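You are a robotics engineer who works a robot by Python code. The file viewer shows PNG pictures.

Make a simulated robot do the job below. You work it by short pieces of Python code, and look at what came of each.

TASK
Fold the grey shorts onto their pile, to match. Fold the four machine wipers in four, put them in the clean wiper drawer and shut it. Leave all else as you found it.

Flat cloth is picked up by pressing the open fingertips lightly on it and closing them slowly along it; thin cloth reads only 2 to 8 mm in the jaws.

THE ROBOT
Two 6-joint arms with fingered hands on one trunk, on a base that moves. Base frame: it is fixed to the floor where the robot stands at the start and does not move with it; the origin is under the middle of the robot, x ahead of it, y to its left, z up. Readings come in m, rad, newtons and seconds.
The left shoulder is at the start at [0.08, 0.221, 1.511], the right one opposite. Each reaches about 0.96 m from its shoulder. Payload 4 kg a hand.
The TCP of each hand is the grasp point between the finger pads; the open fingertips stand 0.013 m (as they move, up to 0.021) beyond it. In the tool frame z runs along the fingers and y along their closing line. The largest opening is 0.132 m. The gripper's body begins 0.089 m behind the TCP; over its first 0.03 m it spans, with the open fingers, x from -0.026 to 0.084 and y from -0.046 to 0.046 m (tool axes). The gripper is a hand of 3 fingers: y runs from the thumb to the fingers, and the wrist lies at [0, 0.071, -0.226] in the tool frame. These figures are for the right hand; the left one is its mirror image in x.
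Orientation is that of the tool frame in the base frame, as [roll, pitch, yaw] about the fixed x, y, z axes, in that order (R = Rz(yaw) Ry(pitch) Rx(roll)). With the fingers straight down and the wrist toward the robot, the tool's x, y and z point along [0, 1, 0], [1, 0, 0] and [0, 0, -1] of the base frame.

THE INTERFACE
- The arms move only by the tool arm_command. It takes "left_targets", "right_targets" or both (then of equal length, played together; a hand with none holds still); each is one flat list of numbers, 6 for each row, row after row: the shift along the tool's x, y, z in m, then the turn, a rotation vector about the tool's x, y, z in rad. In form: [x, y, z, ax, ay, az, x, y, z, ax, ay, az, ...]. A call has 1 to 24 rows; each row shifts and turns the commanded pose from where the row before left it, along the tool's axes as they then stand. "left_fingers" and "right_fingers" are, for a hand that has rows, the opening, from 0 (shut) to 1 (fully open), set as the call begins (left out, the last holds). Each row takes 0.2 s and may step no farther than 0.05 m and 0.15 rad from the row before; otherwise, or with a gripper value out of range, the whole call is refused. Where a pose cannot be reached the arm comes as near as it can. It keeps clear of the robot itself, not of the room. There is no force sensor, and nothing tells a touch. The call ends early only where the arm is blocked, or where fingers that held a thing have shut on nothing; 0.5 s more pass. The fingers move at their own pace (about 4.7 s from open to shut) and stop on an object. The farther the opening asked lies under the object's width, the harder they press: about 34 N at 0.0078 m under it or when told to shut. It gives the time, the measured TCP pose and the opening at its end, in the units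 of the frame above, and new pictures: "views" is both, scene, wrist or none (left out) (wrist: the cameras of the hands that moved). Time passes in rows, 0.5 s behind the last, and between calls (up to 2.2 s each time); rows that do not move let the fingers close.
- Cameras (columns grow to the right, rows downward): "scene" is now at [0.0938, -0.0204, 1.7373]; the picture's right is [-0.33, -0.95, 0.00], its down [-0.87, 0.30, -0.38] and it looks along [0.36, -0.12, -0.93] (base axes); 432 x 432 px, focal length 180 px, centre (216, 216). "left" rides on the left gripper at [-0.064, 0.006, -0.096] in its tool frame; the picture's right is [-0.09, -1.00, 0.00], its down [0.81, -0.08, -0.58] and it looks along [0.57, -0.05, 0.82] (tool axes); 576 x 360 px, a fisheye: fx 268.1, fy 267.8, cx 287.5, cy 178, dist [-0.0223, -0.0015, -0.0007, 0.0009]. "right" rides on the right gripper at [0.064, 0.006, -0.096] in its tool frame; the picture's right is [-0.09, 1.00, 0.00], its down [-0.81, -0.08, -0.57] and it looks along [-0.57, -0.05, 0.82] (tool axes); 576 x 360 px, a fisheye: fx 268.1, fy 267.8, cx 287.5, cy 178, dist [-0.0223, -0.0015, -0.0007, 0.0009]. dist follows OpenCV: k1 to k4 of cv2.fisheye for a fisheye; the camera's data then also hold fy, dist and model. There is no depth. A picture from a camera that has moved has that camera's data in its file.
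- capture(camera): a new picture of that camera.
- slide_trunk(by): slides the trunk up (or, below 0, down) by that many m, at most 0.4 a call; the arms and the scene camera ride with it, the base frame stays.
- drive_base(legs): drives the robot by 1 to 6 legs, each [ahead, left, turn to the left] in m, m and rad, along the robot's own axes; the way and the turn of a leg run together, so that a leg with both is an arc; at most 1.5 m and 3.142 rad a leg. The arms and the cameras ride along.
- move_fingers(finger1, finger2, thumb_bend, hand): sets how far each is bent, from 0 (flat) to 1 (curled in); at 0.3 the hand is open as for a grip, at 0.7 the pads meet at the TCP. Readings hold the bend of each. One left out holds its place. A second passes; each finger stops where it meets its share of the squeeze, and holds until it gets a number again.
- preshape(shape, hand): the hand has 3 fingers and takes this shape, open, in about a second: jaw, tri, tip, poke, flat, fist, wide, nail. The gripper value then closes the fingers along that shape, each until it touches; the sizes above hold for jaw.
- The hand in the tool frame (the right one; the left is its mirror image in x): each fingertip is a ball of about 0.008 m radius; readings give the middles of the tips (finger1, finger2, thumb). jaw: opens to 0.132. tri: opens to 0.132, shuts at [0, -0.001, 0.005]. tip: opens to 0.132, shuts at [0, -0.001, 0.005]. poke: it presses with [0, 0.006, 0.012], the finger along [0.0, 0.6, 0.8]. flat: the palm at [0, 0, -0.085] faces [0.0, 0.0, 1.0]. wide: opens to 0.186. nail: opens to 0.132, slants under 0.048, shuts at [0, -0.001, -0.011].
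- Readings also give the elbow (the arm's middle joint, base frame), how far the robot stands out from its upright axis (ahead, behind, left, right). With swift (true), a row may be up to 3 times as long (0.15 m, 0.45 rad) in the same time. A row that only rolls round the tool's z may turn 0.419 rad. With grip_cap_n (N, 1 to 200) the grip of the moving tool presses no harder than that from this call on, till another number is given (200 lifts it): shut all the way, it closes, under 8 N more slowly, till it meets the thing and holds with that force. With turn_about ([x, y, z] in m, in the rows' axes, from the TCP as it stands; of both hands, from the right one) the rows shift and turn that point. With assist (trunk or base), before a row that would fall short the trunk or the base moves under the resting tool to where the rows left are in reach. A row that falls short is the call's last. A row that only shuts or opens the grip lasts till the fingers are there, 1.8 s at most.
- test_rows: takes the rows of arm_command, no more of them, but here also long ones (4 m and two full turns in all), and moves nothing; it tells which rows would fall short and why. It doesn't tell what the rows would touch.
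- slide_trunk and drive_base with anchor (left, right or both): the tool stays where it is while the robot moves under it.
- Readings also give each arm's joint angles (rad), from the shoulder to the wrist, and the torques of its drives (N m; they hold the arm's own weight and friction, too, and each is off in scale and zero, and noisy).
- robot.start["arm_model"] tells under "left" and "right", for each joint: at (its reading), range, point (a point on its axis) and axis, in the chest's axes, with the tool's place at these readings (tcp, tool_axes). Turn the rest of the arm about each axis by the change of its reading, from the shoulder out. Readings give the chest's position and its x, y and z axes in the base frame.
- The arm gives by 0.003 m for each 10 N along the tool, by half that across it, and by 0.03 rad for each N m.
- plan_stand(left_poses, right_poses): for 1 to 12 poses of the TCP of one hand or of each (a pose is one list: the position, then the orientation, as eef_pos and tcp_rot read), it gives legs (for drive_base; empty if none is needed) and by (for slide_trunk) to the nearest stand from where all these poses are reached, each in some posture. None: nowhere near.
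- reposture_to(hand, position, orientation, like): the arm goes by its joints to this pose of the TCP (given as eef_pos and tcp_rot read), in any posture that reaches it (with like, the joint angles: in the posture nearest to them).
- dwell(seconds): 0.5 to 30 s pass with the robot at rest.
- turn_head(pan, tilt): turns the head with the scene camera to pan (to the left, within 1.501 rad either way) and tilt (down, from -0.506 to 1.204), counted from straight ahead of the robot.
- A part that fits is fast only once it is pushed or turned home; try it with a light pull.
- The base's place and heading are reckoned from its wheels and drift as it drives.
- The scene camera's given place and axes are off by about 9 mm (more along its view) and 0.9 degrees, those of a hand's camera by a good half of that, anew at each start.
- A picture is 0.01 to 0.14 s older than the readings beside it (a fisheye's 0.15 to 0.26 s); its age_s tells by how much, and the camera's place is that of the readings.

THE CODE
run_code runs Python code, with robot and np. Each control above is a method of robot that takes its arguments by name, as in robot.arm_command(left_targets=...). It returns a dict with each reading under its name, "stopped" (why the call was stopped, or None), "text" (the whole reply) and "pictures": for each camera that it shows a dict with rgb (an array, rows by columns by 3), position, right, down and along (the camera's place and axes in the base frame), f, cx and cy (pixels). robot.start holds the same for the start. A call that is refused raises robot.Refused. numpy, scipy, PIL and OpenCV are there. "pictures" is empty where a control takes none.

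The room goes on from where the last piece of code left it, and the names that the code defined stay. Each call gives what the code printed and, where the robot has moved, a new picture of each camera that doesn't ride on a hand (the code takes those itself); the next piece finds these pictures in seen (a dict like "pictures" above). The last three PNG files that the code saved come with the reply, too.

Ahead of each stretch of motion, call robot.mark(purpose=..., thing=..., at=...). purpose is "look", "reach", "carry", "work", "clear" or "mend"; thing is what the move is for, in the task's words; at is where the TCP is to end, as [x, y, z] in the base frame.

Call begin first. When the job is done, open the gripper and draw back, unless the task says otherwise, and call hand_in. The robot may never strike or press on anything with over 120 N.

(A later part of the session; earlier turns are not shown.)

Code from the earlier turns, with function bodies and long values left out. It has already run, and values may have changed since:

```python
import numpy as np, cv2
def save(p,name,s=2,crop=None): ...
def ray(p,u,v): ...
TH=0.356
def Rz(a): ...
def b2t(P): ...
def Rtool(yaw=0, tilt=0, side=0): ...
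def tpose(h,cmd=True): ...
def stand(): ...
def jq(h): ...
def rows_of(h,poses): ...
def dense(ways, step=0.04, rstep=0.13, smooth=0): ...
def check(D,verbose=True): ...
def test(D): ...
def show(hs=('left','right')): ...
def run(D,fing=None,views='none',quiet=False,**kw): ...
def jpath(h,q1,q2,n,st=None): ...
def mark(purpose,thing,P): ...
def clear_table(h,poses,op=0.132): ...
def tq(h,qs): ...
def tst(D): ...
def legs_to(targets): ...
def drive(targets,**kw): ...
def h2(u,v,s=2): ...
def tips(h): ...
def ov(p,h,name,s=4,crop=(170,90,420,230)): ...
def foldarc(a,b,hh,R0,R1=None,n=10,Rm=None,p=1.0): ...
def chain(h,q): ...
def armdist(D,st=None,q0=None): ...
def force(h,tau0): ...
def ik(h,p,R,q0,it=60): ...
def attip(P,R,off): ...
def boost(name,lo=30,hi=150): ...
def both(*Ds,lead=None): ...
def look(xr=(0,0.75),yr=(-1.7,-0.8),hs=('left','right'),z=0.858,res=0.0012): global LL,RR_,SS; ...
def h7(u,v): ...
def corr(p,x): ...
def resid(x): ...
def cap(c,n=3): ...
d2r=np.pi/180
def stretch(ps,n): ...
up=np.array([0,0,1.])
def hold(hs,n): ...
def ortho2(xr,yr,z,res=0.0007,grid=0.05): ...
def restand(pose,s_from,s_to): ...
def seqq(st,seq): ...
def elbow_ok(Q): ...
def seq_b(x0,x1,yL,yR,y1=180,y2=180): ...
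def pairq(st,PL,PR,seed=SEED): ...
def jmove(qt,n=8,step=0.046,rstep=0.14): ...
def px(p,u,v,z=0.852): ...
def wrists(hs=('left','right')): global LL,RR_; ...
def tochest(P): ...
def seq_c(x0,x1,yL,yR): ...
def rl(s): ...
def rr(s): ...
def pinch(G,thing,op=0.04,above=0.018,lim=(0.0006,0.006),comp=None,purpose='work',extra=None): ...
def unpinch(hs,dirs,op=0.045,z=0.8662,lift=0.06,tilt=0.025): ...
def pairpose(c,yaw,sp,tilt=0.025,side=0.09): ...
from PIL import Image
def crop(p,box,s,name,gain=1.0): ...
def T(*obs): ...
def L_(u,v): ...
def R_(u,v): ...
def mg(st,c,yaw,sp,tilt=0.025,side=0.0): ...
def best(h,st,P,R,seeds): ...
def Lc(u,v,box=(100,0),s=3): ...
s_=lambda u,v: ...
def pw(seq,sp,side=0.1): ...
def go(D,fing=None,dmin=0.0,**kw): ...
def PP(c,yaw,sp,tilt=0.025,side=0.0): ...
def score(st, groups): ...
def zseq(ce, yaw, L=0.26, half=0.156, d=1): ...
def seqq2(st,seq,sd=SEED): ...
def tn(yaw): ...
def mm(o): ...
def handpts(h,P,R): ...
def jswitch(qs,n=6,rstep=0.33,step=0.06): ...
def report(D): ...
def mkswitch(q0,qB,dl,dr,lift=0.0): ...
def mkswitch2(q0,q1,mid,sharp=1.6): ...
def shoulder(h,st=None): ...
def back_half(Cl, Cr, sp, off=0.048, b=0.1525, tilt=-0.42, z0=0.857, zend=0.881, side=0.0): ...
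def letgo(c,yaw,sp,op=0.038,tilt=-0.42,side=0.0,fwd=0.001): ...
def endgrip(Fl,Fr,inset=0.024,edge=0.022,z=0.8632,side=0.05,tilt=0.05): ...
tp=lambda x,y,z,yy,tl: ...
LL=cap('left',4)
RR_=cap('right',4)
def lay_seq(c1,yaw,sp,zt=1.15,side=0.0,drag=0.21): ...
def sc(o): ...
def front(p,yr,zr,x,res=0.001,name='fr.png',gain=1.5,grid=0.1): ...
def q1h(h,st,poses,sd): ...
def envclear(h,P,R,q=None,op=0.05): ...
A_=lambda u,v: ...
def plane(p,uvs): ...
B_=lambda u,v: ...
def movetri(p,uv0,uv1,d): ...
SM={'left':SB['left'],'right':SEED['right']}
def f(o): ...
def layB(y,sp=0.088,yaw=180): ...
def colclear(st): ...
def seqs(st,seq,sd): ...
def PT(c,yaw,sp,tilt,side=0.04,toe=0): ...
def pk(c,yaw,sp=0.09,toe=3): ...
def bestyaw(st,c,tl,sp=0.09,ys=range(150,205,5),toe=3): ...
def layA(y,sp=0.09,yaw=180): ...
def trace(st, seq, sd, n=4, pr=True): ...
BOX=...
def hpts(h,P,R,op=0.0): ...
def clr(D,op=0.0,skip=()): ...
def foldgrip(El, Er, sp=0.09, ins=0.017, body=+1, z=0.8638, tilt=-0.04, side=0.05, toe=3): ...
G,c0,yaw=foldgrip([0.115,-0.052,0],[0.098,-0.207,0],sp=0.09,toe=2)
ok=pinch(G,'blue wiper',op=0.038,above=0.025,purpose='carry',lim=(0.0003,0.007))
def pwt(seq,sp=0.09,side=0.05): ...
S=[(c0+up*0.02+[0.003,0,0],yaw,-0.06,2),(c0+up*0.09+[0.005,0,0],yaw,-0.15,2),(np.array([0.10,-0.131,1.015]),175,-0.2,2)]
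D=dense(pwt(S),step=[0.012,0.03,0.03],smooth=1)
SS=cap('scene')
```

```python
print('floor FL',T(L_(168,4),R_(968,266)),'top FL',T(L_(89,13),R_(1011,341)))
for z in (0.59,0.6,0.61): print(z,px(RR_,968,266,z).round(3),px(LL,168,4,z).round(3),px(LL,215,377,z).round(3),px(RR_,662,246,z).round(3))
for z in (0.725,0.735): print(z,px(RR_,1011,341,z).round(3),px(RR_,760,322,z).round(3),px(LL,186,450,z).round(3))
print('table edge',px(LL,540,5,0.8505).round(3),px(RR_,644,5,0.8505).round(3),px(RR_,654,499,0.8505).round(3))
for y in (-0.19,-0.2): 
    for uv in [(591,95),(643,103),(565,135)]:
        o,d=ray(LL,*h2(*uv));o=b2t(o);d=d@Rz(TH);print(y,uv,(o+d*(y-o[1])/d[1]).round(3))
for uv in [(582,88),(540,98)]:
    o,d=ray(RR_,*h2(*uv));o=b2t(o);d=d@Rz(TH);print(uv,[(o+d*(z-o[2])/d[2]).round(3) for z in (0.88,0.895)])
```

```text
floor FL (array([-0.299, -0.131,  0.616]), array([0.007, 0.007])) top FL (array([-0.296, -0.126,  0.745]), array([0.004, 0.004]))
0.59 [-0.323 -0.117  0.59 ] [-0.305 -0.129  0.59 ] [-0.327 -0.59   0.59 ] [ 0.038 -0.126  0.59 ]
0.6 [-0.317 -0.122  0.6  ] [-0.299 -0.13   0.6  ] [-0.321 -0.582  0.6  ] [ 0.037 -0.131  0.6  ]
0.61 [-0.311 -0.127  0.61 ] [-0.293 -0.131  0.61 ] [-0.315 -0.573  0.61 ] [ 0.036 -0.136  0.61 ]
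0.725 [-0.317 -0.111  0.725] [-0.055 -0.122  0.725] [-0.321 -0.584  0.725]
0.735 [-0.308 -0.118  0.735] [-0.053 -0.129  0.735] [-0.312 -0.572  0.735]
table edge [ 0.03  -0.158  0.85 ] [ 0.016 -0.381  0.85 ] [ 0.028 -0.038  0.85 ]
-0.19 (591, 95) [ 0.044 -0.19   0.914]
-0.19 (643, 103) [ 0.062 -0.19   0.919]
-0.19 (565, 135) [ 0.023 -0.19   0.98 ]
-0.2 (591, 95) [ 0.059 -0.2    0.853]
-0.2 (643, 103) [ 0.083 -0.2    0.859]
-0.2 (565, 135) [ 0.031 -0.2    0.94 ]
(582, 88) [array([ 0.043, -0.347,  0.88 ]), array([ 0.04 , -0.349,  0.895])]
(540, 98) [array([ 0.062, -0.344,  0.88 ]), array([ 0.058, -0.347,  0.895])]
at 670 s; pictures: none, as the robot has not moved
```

```python
BOX['table']=([0.02,-2.1,0.815],[0.77,-0.02,0.851]);BOX['lw']=([-0.31,-0.128,0.59],[0.3,-0.118,0.738]);BOX['rw']=([-0.31,-0.587,0.59],[0.3,-0.577,0.738])
def pwl(seq,sp=0.09,side=0.05):
    W={'left':[],'right':[]}
    for c,Y,tl,lean in seq:
        (a,_),(b,_)=PP(c,Y,sp,tl,side)
        W['left'].append((a,Rtool(Y*d2r,tl,side-lean)));W['right'].append((b,Rtool(Y*d2r,tl,-side-lean)))
    return W
yc=-0.277
S=[([-0.055,-0.274,1.005],179,-0.25,0.0),([-0.08,yc,0.92],179,-0.38,0.02),([-0.07,yc,0.82],179,-0.55,0.04),([-0.035,yc,0.765],179,-0.62,0.04)]
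S2=[([-0.04,yc,0.735],179,-0.6,0.04),([-0.075,yc,0.69],179,-0.5,0.04),([-0.105,yc,0.65],179,-0.38,0.04),([-0.125,yc,0.628],179,-0.25,0.04)]
D=dense(pwl(S),step=0.03,smooth=1);print(clr(D));print(clr(pwl(S2),op=0.038))
mark('carry','blue wiper',S2[-1][0])
if min(clr(D).values())>0.012: r=go(D,dmin=0.08)
wrists()
```

```text
{'table': 0.031, 'cab': 0.081, 'front': 0.118, 'bar': 0.2, 'lw': 0.084, 'rw': 0.188}
{'table': 0.022, 'cab': 0.069, 'front': 0.037, 'bar': 0.118, 'lw': 0.015, 'rw': 0.154}
left 12 rows, min margin 0.167 at 1, max dq 0.14 end q [-0.55 -0.14  0.    1.73 -1.09 -0.6  -1.98]
right 12 rows, min margin 0.172 at 0, max dq 0.15 end q [-0.52 -0.16  0.    1.74 -1.02 -0.51 -1.99]
every row is in reach armdist 0.090
left at [-0.0342 -0.2311  0.7646] err mm [ 0.   0.9 -0.4] rot err 0.002 open 0.0048 bend [0.72, 0.72, 0.65]
right at [-0.0348 -0.321   0.7659] err mm [1.  1.  0.9] rot err 0.003 open 0.002 bend [0.72, 0.71, 0.66]
at 675 s; pictures: scene, l.png, r.png
```

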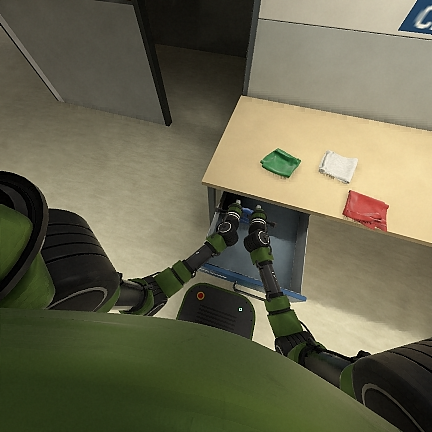

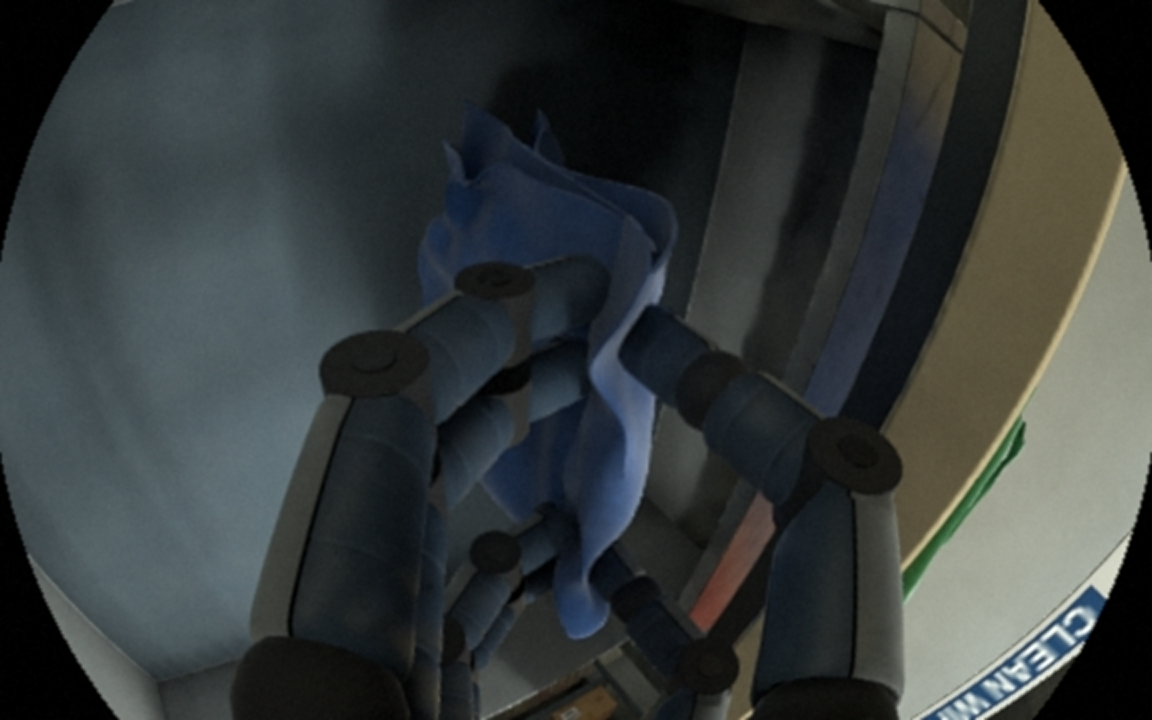

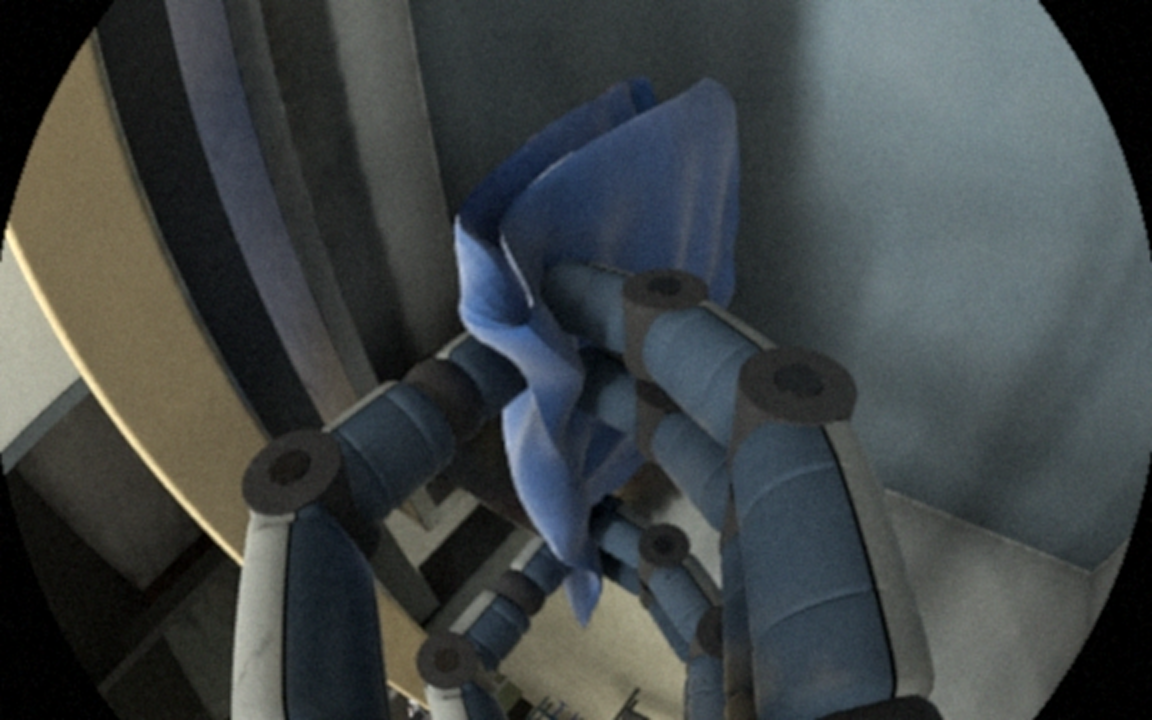

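```python
def crossray(p,uv,A,B):
    o,d=ray(p,*h2(*uv));o=b2t(o);d=d@Rz(TH);A=np.array(A);e=np.array(B)-A
    s,res,_,_=np.linalg.lstsq(np.c_[d,-e],A-o,rcond=None);return (o+d*s[0]).round(3),np.sqrt(res).round(4)
print(crossray(LL,(160,680),[-0.327,-0.59,0.59],[-0.315,-0.573,0.61]))
print(crossray(RR_,(1090,571),[-0.323,-0.117,0.59],[-0.311,-0.127,0.61]),crossray(RR_,(1090,571),[-0.305,-0.129,0.59],[-0.293,-0.131,0.61]))
for z in (0.595,0.605,0.615): print(z,px(LL,160,680,z).round(3),px(RR_,1090,571,z).round(3),px(RR_,890,491,z).round(3),'back',px(LL,748,25,z).round(3),px(RR_,410,5,z).round(3))
for p,uv in [(RR_,(708,80)),(RR_,(640,80)),(LL,(470,105)),(LL,(541,112))]: print([px(p,*uv,z).round(3) for z in (0.635,0.65)])
```

```text
(array([-0.317, -0.583,  0.599]), array([0.0044]))
(array([-0.306, -0.125,  0.61 ]), array([0.0054])) (array([-0.299, -0.134,  0.617]), array([0.0089]))
0.595 [-0.321 -0.59   0.595] [-0.319 -0.108  0.595] [-0.138 -0.115  0.595] back [ 0.229 -0.15   0.595] [ 0.21  -0.4    0.595]
0.605 [-0.311 -0.572  0.605] [-0.31  -0.12   0.605] [-0.136 -0.127  0.605] back [ 0.216 -0.15   0.605] [ 0.197 -0.4    0.605]
0.615 [-0.302 -0.555  0.615] [-0.301 -0.132  0.615] [-0.134 -0.138  0.615] back [ 0.203 -0.151  0.615] [ 0.185 -0.399  0.615]
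[array([-0.011, -0.351,  0.635]), array([-0.017, -0.354,  0.65 ])]
[array([ 0.02 , -0.349,  0.635]), array([ 0.012, -0.352,  0.65 ])]
[array([ 0.003, -0.203,  0.635]), array([-0.004, -0.2  ,  0.65 ])]
[array([ 0.038, -0.209,  0.635]), array([ 0.028, -0.206,  0.65 ])]
at 675 s; pictures: none, as the robot has not moved
```

```python
S2=[([-0.046,yc,0.733],179,-0.6,0.04),([-0.082,yc,0.69],179,-0.5,0.04),([-0.11,yc,0.652],179,-0.38,0.04),([-0.13,yc,0.628],179,-0.25,0.04)]
D=dense(pwl(S2),step=0.016,smooth=1);print(clr(D))
r=go(D,dmin=0.08)
wrists();ortho2((-0.2,0.08),(-0.42,-0.14),0.612,res=0.0006)
```

```text
{'table': 0.036, 'cab': 0.085, 'front': 0.034, 'bar': 0.116, 'lw': 0.015, 'rw': 0.154}
left 11 rows, min margin 0.873 at 0, max dq 0.09 end q [-0.61 -0.16  0.    1.51 -0.82 -0.67 -2.05]
right 11 rows, min margin 0.861 at 0, max dq 0.10 end q [-0.56 -0.18  0.    1.53 -0.75 -0.58 -2.08]
every row is in reach armdist 0.090
left at [-0.1286 -0.2316  0.628 ] err mm [0.6 0.4 0. ] rot err 0.005 open 0.0048 bend [0.72, 0.72, 0.65]
right at [-0.1297 -0.3215  0.6292] err mm [1.1 0.5 1.2] rot err 0.003 open 0.002 bend [0.72, 0.71, 0.66]
at 678 s; pictures: scene, l.png, r.png, o2.png
```

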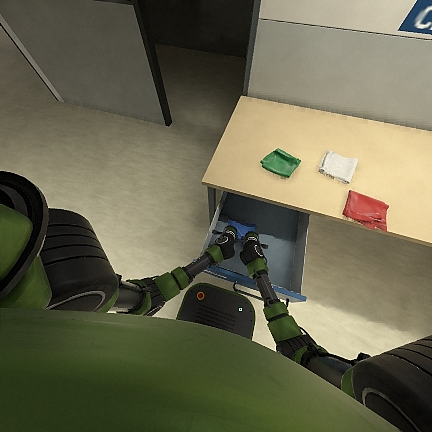

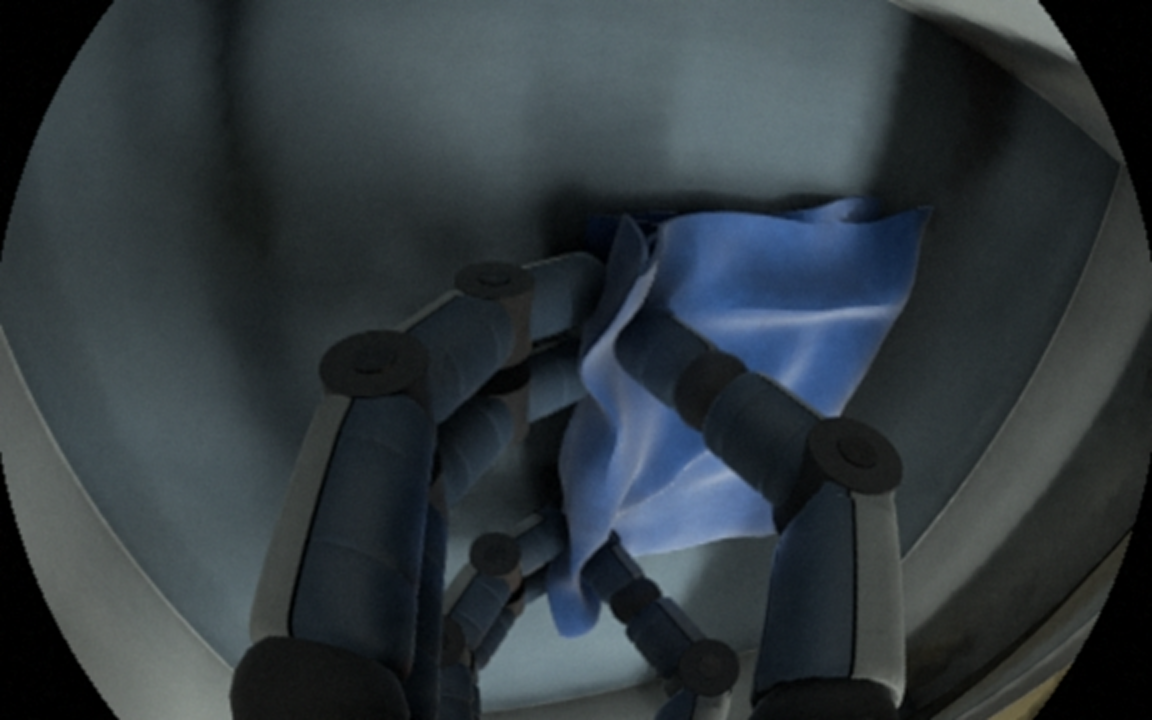

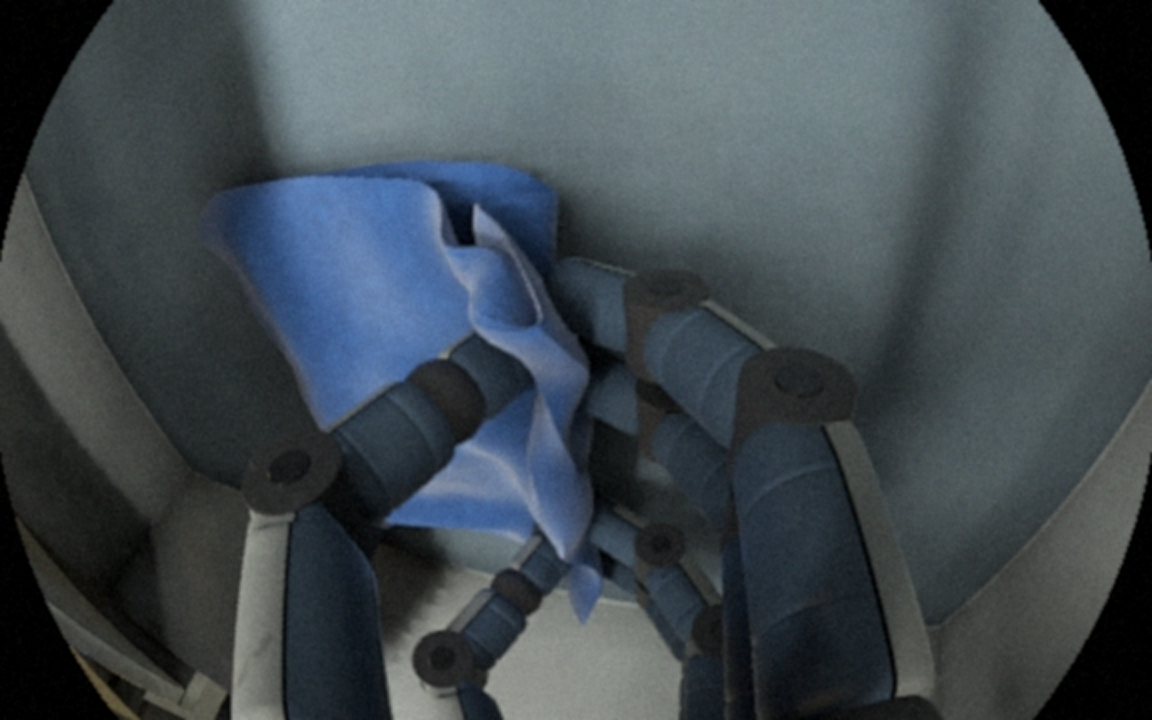

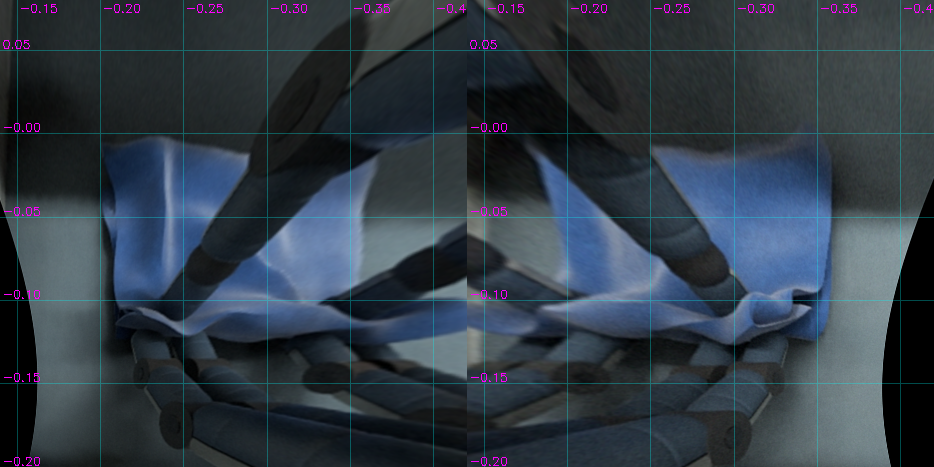

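```python
c=np.array([-0.13,yc,0.628])
S3=[(c+[-0.002*i,0,-0.0006*i],179,-0.25+0.012*i,0.04) for i in range(1,7)]+[(c+[-0.022,0,0.0],179,-0.16,0.04),(c+[-0.034,0,0.006],179,-0.14,0.04),(c+[-0.044,0,0.022],179,-0.14,0.04),(c+[-0.042,0,0.055],179,-0.2,0.04),(c+[-0.025,0,0.09],179,-0.3,0.03),(c+[-0.0,0,0.12],179,-0.35,0.02)]
D=pwl(S3);print(clr(D,op=0.038))
mark('clear','blue wiper',S3[-1][0])
r=go(D,dmin=0.08,fing={'left':0.038,'right':0.038})
wrists();ortho2((-0.2,0.08),(-0.42,-0.14),0.612,res=0.0006)
```

```text
{'table': 0.094, 'cab': 0.143, 'front': 0.035, 'bar': 0.082, 'lw': 0.015, 'rw': 0.154}
left 12 rows, min margin 0.652 at 11, max dq 0.11 end q [-0.63 -0.26  0.    1.91 -0.73 -0.84 -2.24]
right 12 rows, min margin 0.645 at 11, max dq 0.11 end q [-0.61 -0.27  0.    1.92 -0.69 -0.8  -2.25]
every row is in reach armdist 0.090
left at [-0.1286 -0.2306  0.7481] err mm [0.6 1.4 0.1] rot err 0.006 open 0.0384 bend [0.58, 0.58, 0.58]
right at [-0.1296 -0.3213  0.7489] err mm [1.2 0.7 0.9] rot err 0.006 open 0.0384 bend [0.58, 0.58, 0.58]
at 681 s; pictures: scene, l.png, r.png, o2.png
```

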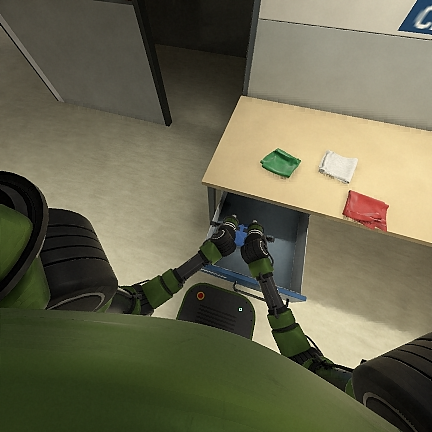

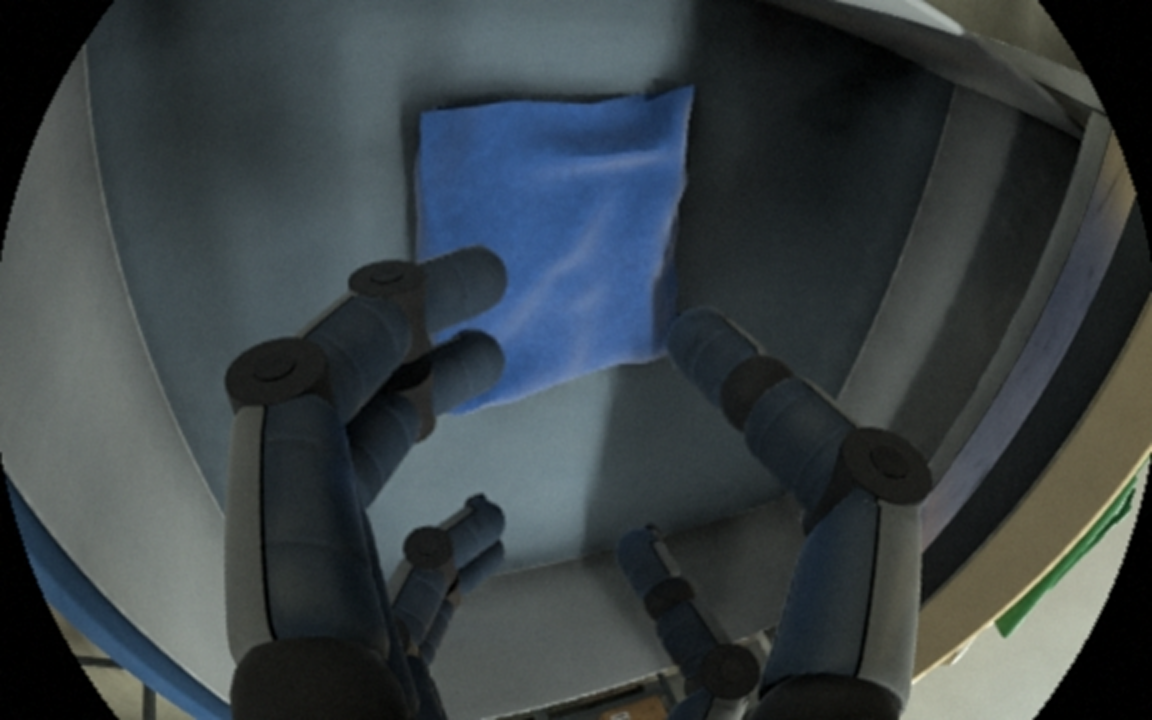

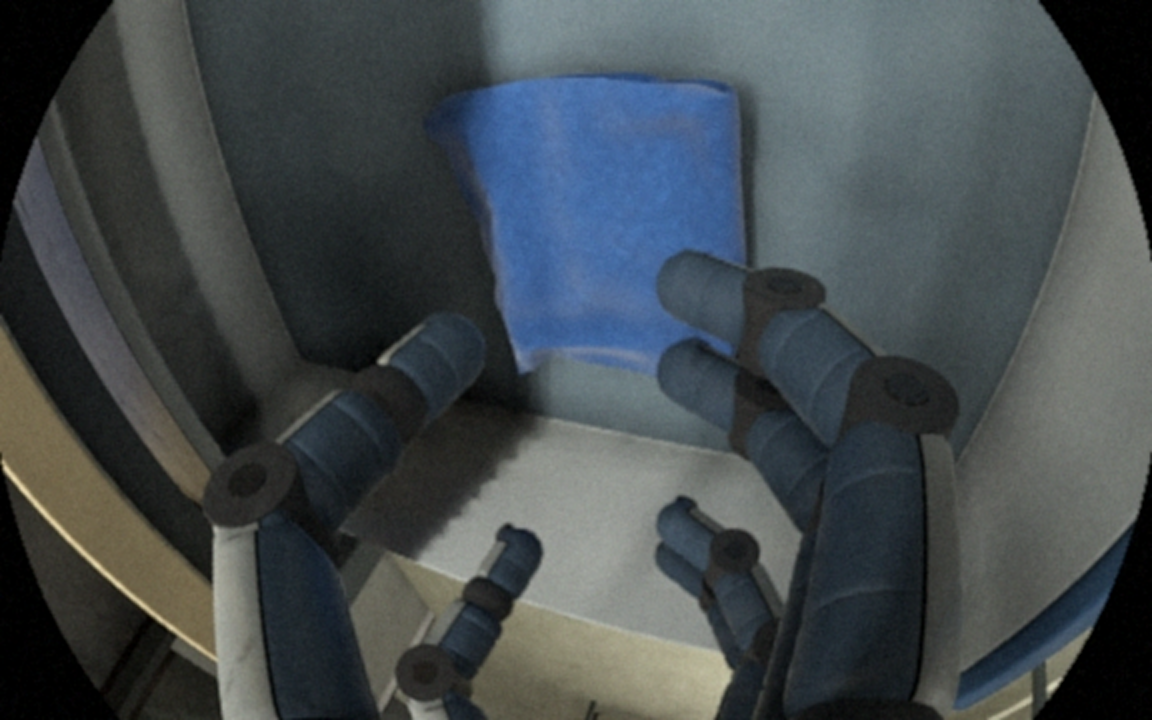

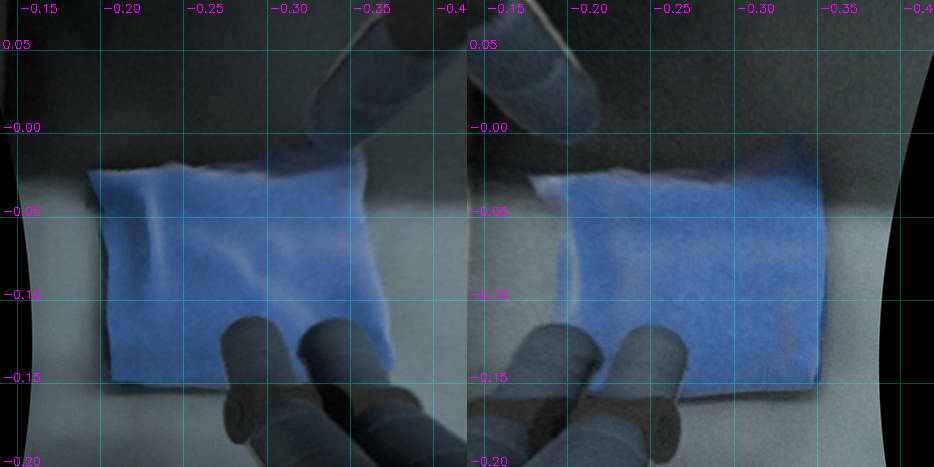

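```python
def gcrop(p,box,s,name,g=0.55):
    im=(np.clip(p['rgb']/255.*1.2,0,1)**g*255).astype(np.uint8);im=Image.fromarray(im).crop(box);im.resize((im.width*s,im.height*s),Image.BICUBIC).save(name)
L8=cap('left',8);R8=cap('right',8)
gcrop(L8,(190,25,370,220),5,'c1.png');gcrop(R8,(195,20,390,200),5,'c2.png')
print(T(L_(693,87),R_(519,372)),T(L_(668,355),R_(426,125)),T(L_(462,413),R_(738,90)))
```

```text
(array([-0.033, -0.191,  0.626]), array([0.001, 0.001])) (array([-0.018, -0.342,  0.63 ]), array([0.001, 0.001])) (array([-0.147, -0.353,  0.636]), array([0.008, 0.008]))
at 681 s; pictures: c1.png, c2.png
```

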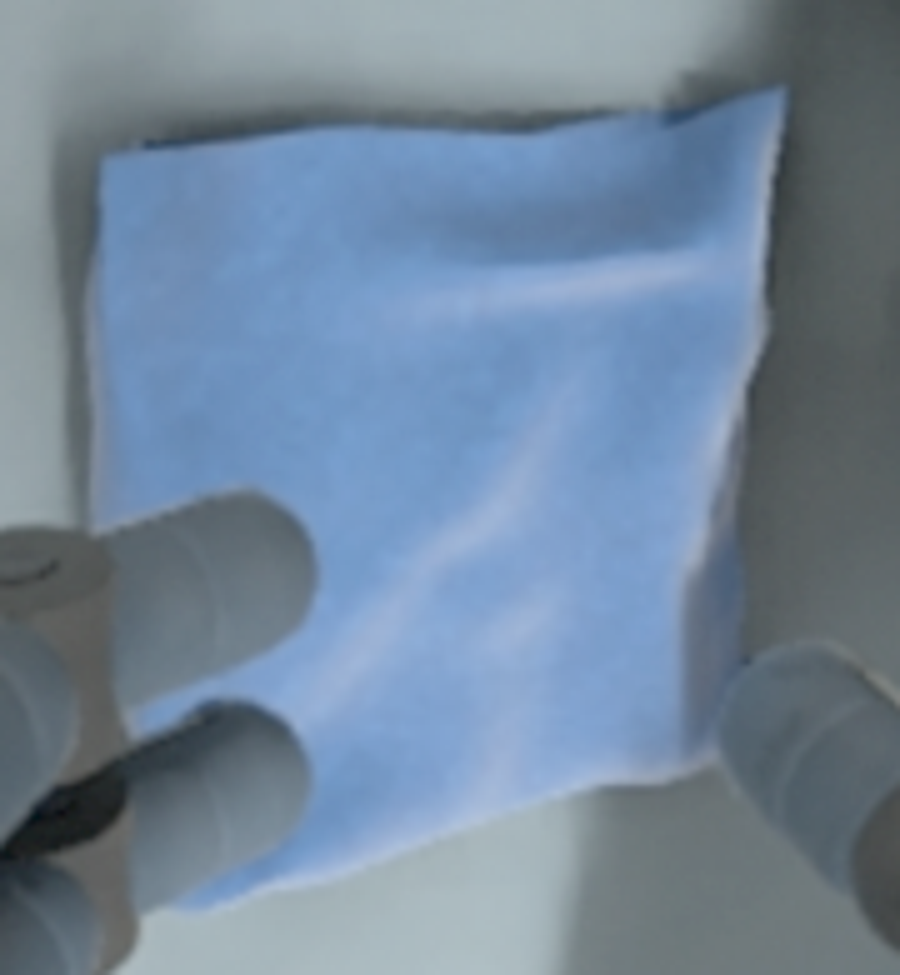

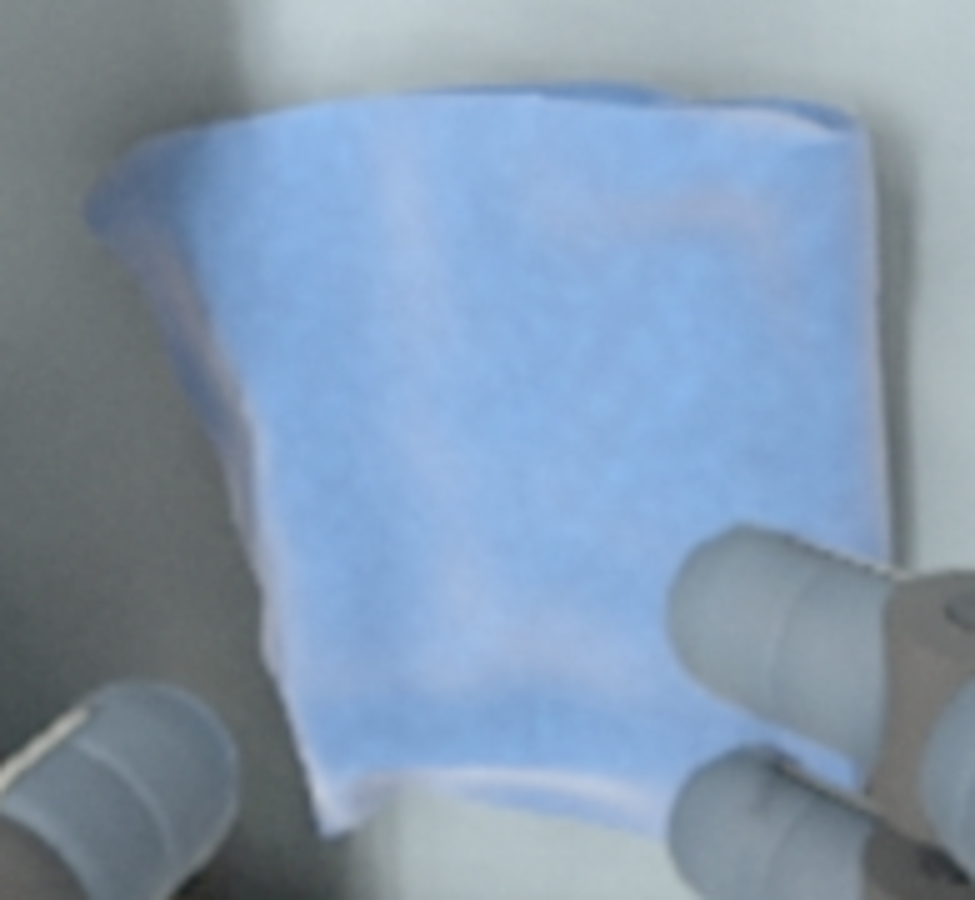

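```python
stG=(-0.475,-0.205,-0.1,stand()[3])
print(trace(stG,pk((0.197,-0.36),165,toe=2),SM))
HB=PT([0.17,-0.355,0.965],165,0.125,0.0,0.05,2)
HL,HR=[restand(p,stG,stand()) for p in HB];print(HL[0],HR[0])
M=PT([-0.08,-0.30,0.90],176,0.10,-0.2,0.05,1);M2=PT([-0.03,-0.33,0.955],173,0.11,-0.1,0.05,2)
D=dense({'left':[M[0],M2[0],HL],'right':[M[1],M2[1],HR]},step=0.045,smooth=1);print(clr(D,op=0.038))
mark('reach','green wiper',HB[0][0])
if min(clr(D,op=0.038).values())>0.015:
    r=go(D,dmin=0.08)
    if not r.get('bad'): r=drive([stG[:3]]);print(tpose('left')[0],tpose('right')[0])
wrists();ortho2((0.1,0.4),(-0.52,-0.22),0.86,res=0.0006)
```

```text
m 0.18 ad 0.090 dq 0.00 [-0.42  0.66  1.16 -0.16 -1.16 -2.82] [-0.17  0.48  1.47 -0.2  -1.3  -2.77]
   m 0.15 ad 0.090 dq 0.15 [-0.47  0.63  1.64 -0.22 -1.45 -2.86] [-0.2   0.5   1.9  -0.26 -1.58 -2.84]
[[0.1845 1.1626 0.09   0.    ]
 [0.1468 1.6423 0.09   0.1519]]
[ 0.0835 -0.3052  0.965 ] [ 0.0612 -0.4282  0.965 ]
{'table': 0.068, 'cab': 0.126, 'front': 0.118, 'bar': 0.188, 'lw': 0.104, 'rw': 0.208}
left 8 rows, min margin 0.127 at 7, max dq 0.21 end q [-0.41  0.64  0.    1.49 -0.14 -1.45 -2.88]
right 8 rows, min margin 0.164 at 7, max dq 0.16 end q [-0.15  0.49  0.    1.76 -0.19 -1.57 -2.84]
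every row is in reach armdist 0.093
left at [ 0.0841 -0.3039  0.9649] err mm [ 0.5  1.3 -0.1] rot err 0.002 open 0.0384 bend [0.58, 0.58, 0.58]
right at [ 0.0607 -0.4269  0.9659] err mm [-0.5  1.3  0.9] rot err 0.005 open 0.0384 bend [0.58, 0.58, 0.58]
stopped None stand [-0.473 -0.205 -0.098  1.317]
[ 0.1868 -0.2945  0.965 ] [ 0.1531 -0.415   0.966 ]
at 687 s; pictures: scene, l.png, r.png, o2.png
```

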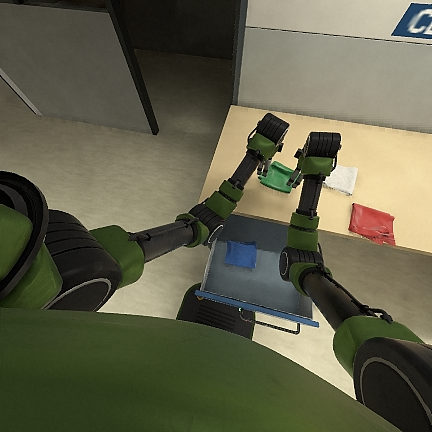

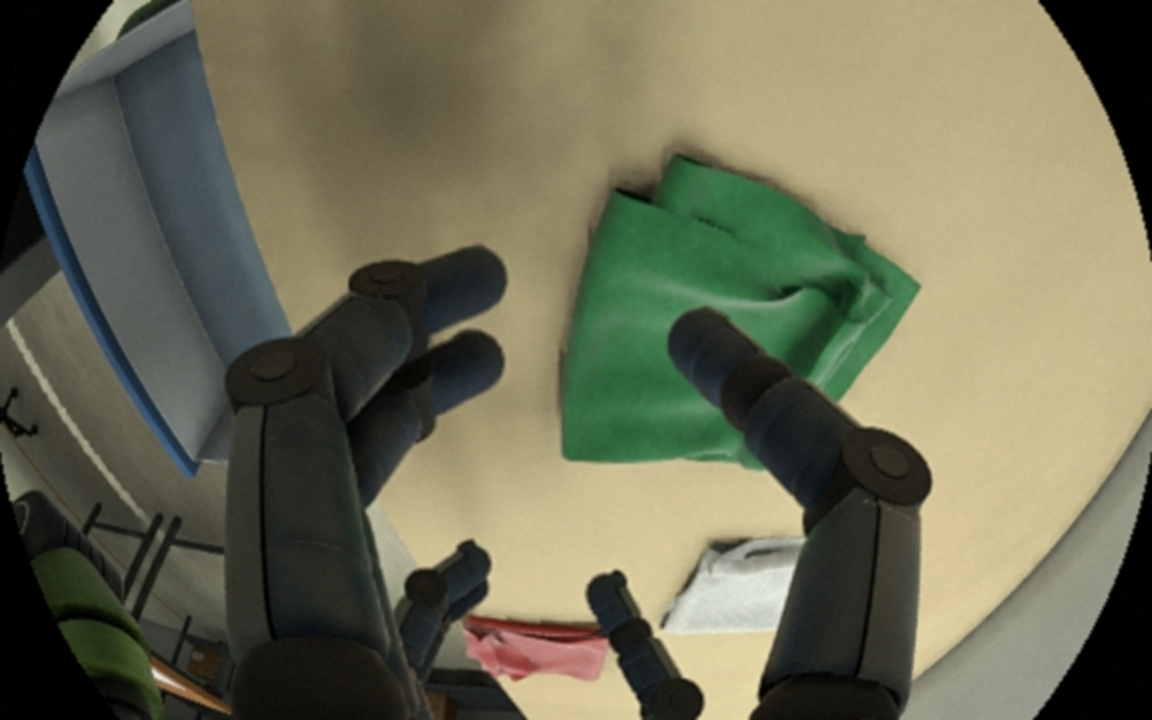

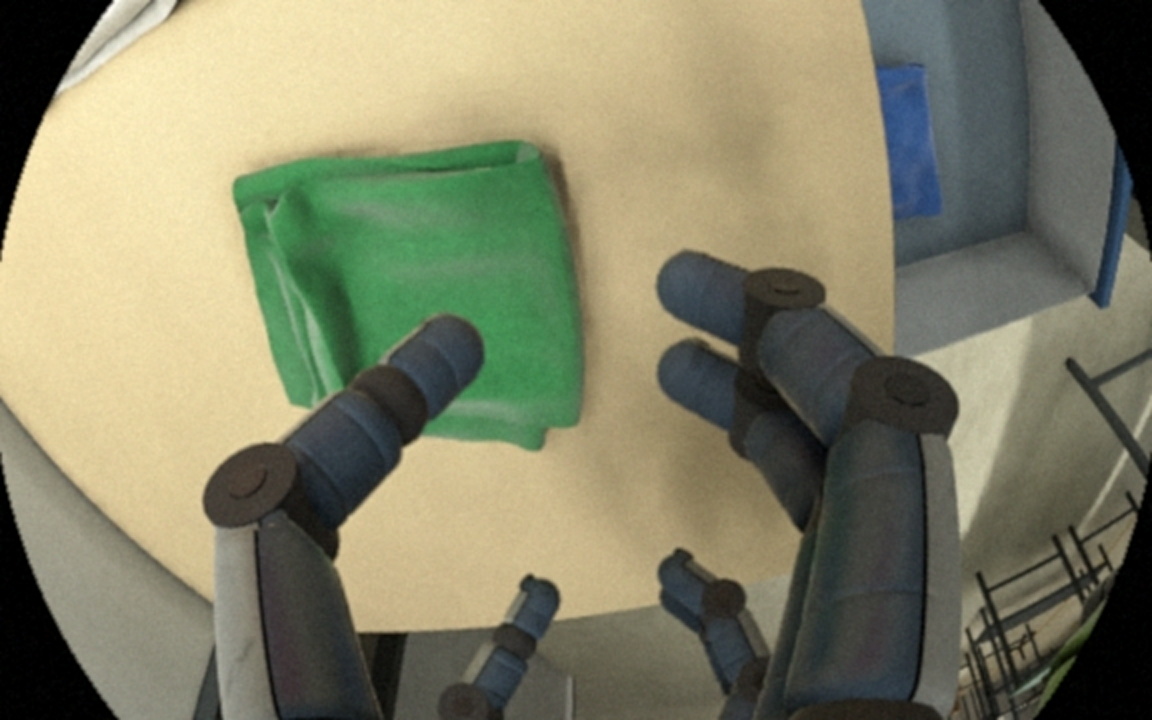

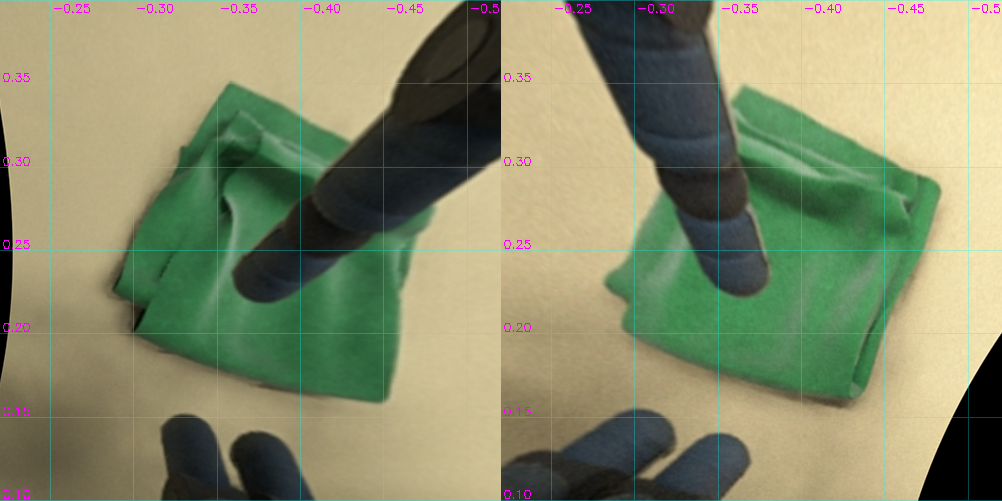

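```python
G,c0,yaw=foldgrip([0.194,-0.298,0],[0.154,-0.437,0],sp=0.088,ins=0.018,toe=2)
print(c0,yaw);trace(stand(),[(G['left'],G['right']),PT(c0+[-0.02,0,0.155],yaw,0.088,-0.2,0.05,2)],{h:jq(h) for h in G})
ok=pinch(G,'green wiper',op=0.038,above=0.028,purpose='carry',lim=(0.0003,0.007));print(ok)
wrists()
```

```text
[ 0.1913 -0.3725  0.8638] 163.94578033722425
   m 0.20 ad 0.088 dq 0.00 [-0.45  0.61  1.22 -0.18 -1.12 -2.8 ] [-0.16  0.41  1.55 -0.22 -1.26 -2.76]
   m 0.15 ad 0.088 dq 0.13 [-0.49  0.63  1.64 -0.23 -1.39 -2.85] [-0.19  0.47  1.92 -0.28 -1.53 -2.84]
left at [ 0.2034 -0.3299  0.8661] err mm [-0.1  0.3  2.3] rot err 0.004 open 0.0388 bend [0.59, 0.58, 0.58]
right at [ 0.1785 -0.4149  0.8659] err mm [-0.7 -0.2  2.1] rot err 0.005 open 0.0388 bend [0.59, 0.58, 0.58]
left at [ 0.204  -0.3304  0.8665] err mm [ 0.6 -0.2  2.7] rot err 0.005 open 0.0031 bend [0.71, 0.71, 0.66]
right at [ 0.1793 -0.4144  0.8653] err mm [0.2 0.4 1.5] rot err 0.003 open 0.0071 bend [0.72, 0.71, 0.66]
held? {'left': True, 'right': True}
True
at 693 s; pictures: scene, l.png, r.png
```

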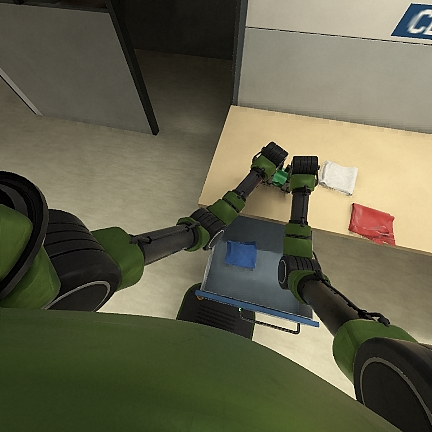

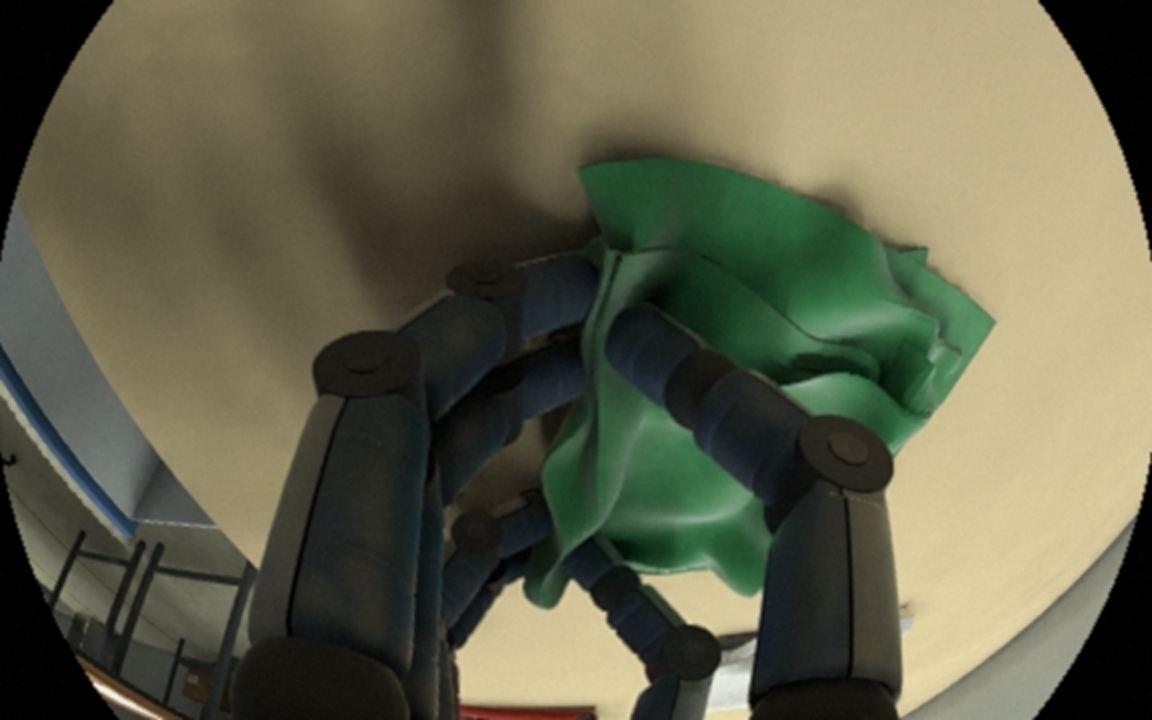

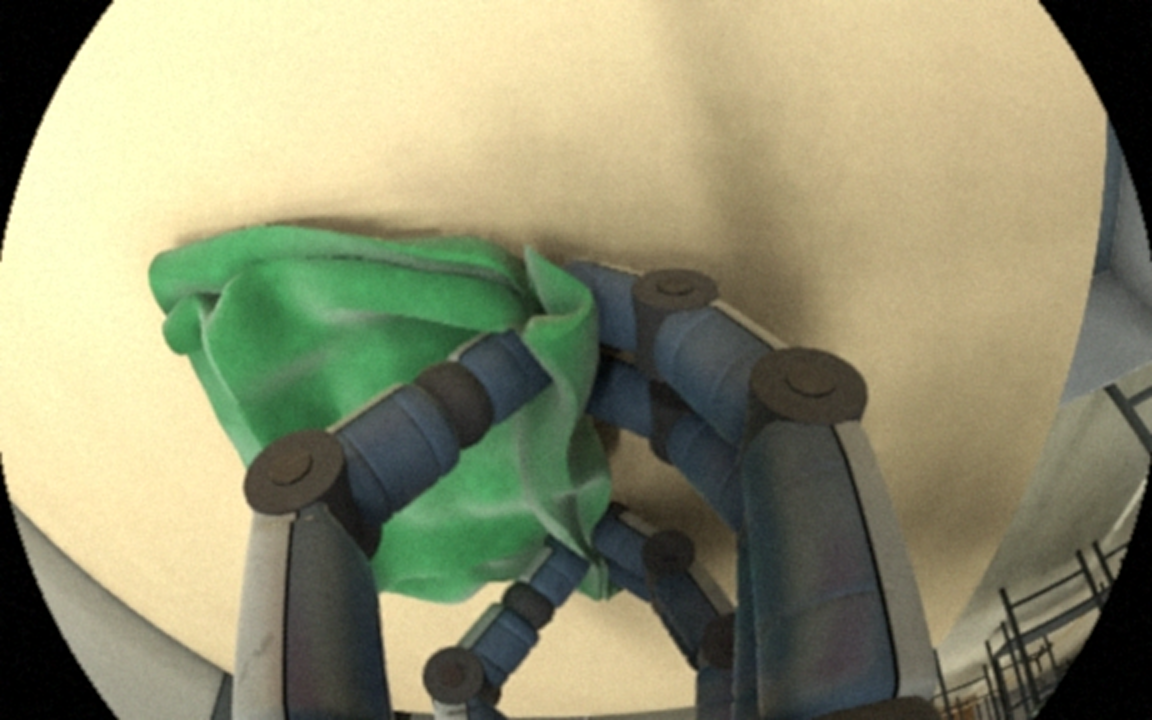

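```python
S=[(c0+up*0.02+[0.003,0,0],yaw,-0.06,2),(c0+up*0.09+[0.0,0.01,0],yaw+1,-0.15,2),(np.array([0.135,-0.31,1.018]),169,-0.2,2)]
D=dense(pwt(S,sp=0.088),step=[0.012,0.03,0.035],smooth=1)
mark('carry','green wiper',[-0.135,-0.432,0.628])
r=go(D,dmin=0.08)
wrists();save(LL,'l0.png');save(RR_,'r0.png')
```

```text
left 7 rows, min margin 0.156 at 6, max dq 0.15 end q [-0.45  0.49  0.    1.89 -0.26 -1.51 -2.85]
right 7 rows, min margin 0.176 at 6, max dq 0.10 end q [-0.31  0.42  0.    2.01 -0.3  -1.57 -2.83]
every row is in reach armdist 0.088
left at [ 0.1437 -0.2665  1.018 ] err mm [0.3 0.3 0. ] rot err 0.005 open 0.0027 bend [0.71, 0.71, 0.66]
right at [ 0.1272 -0.3529  1.0177] err mm [ 0.6  0.2 -0.3] rot err 0.005 open 0.0065 bend [0.72, 0.71, 0.67]
at 696 s; pictures: scene, r.png, l0.png, r0.png
```

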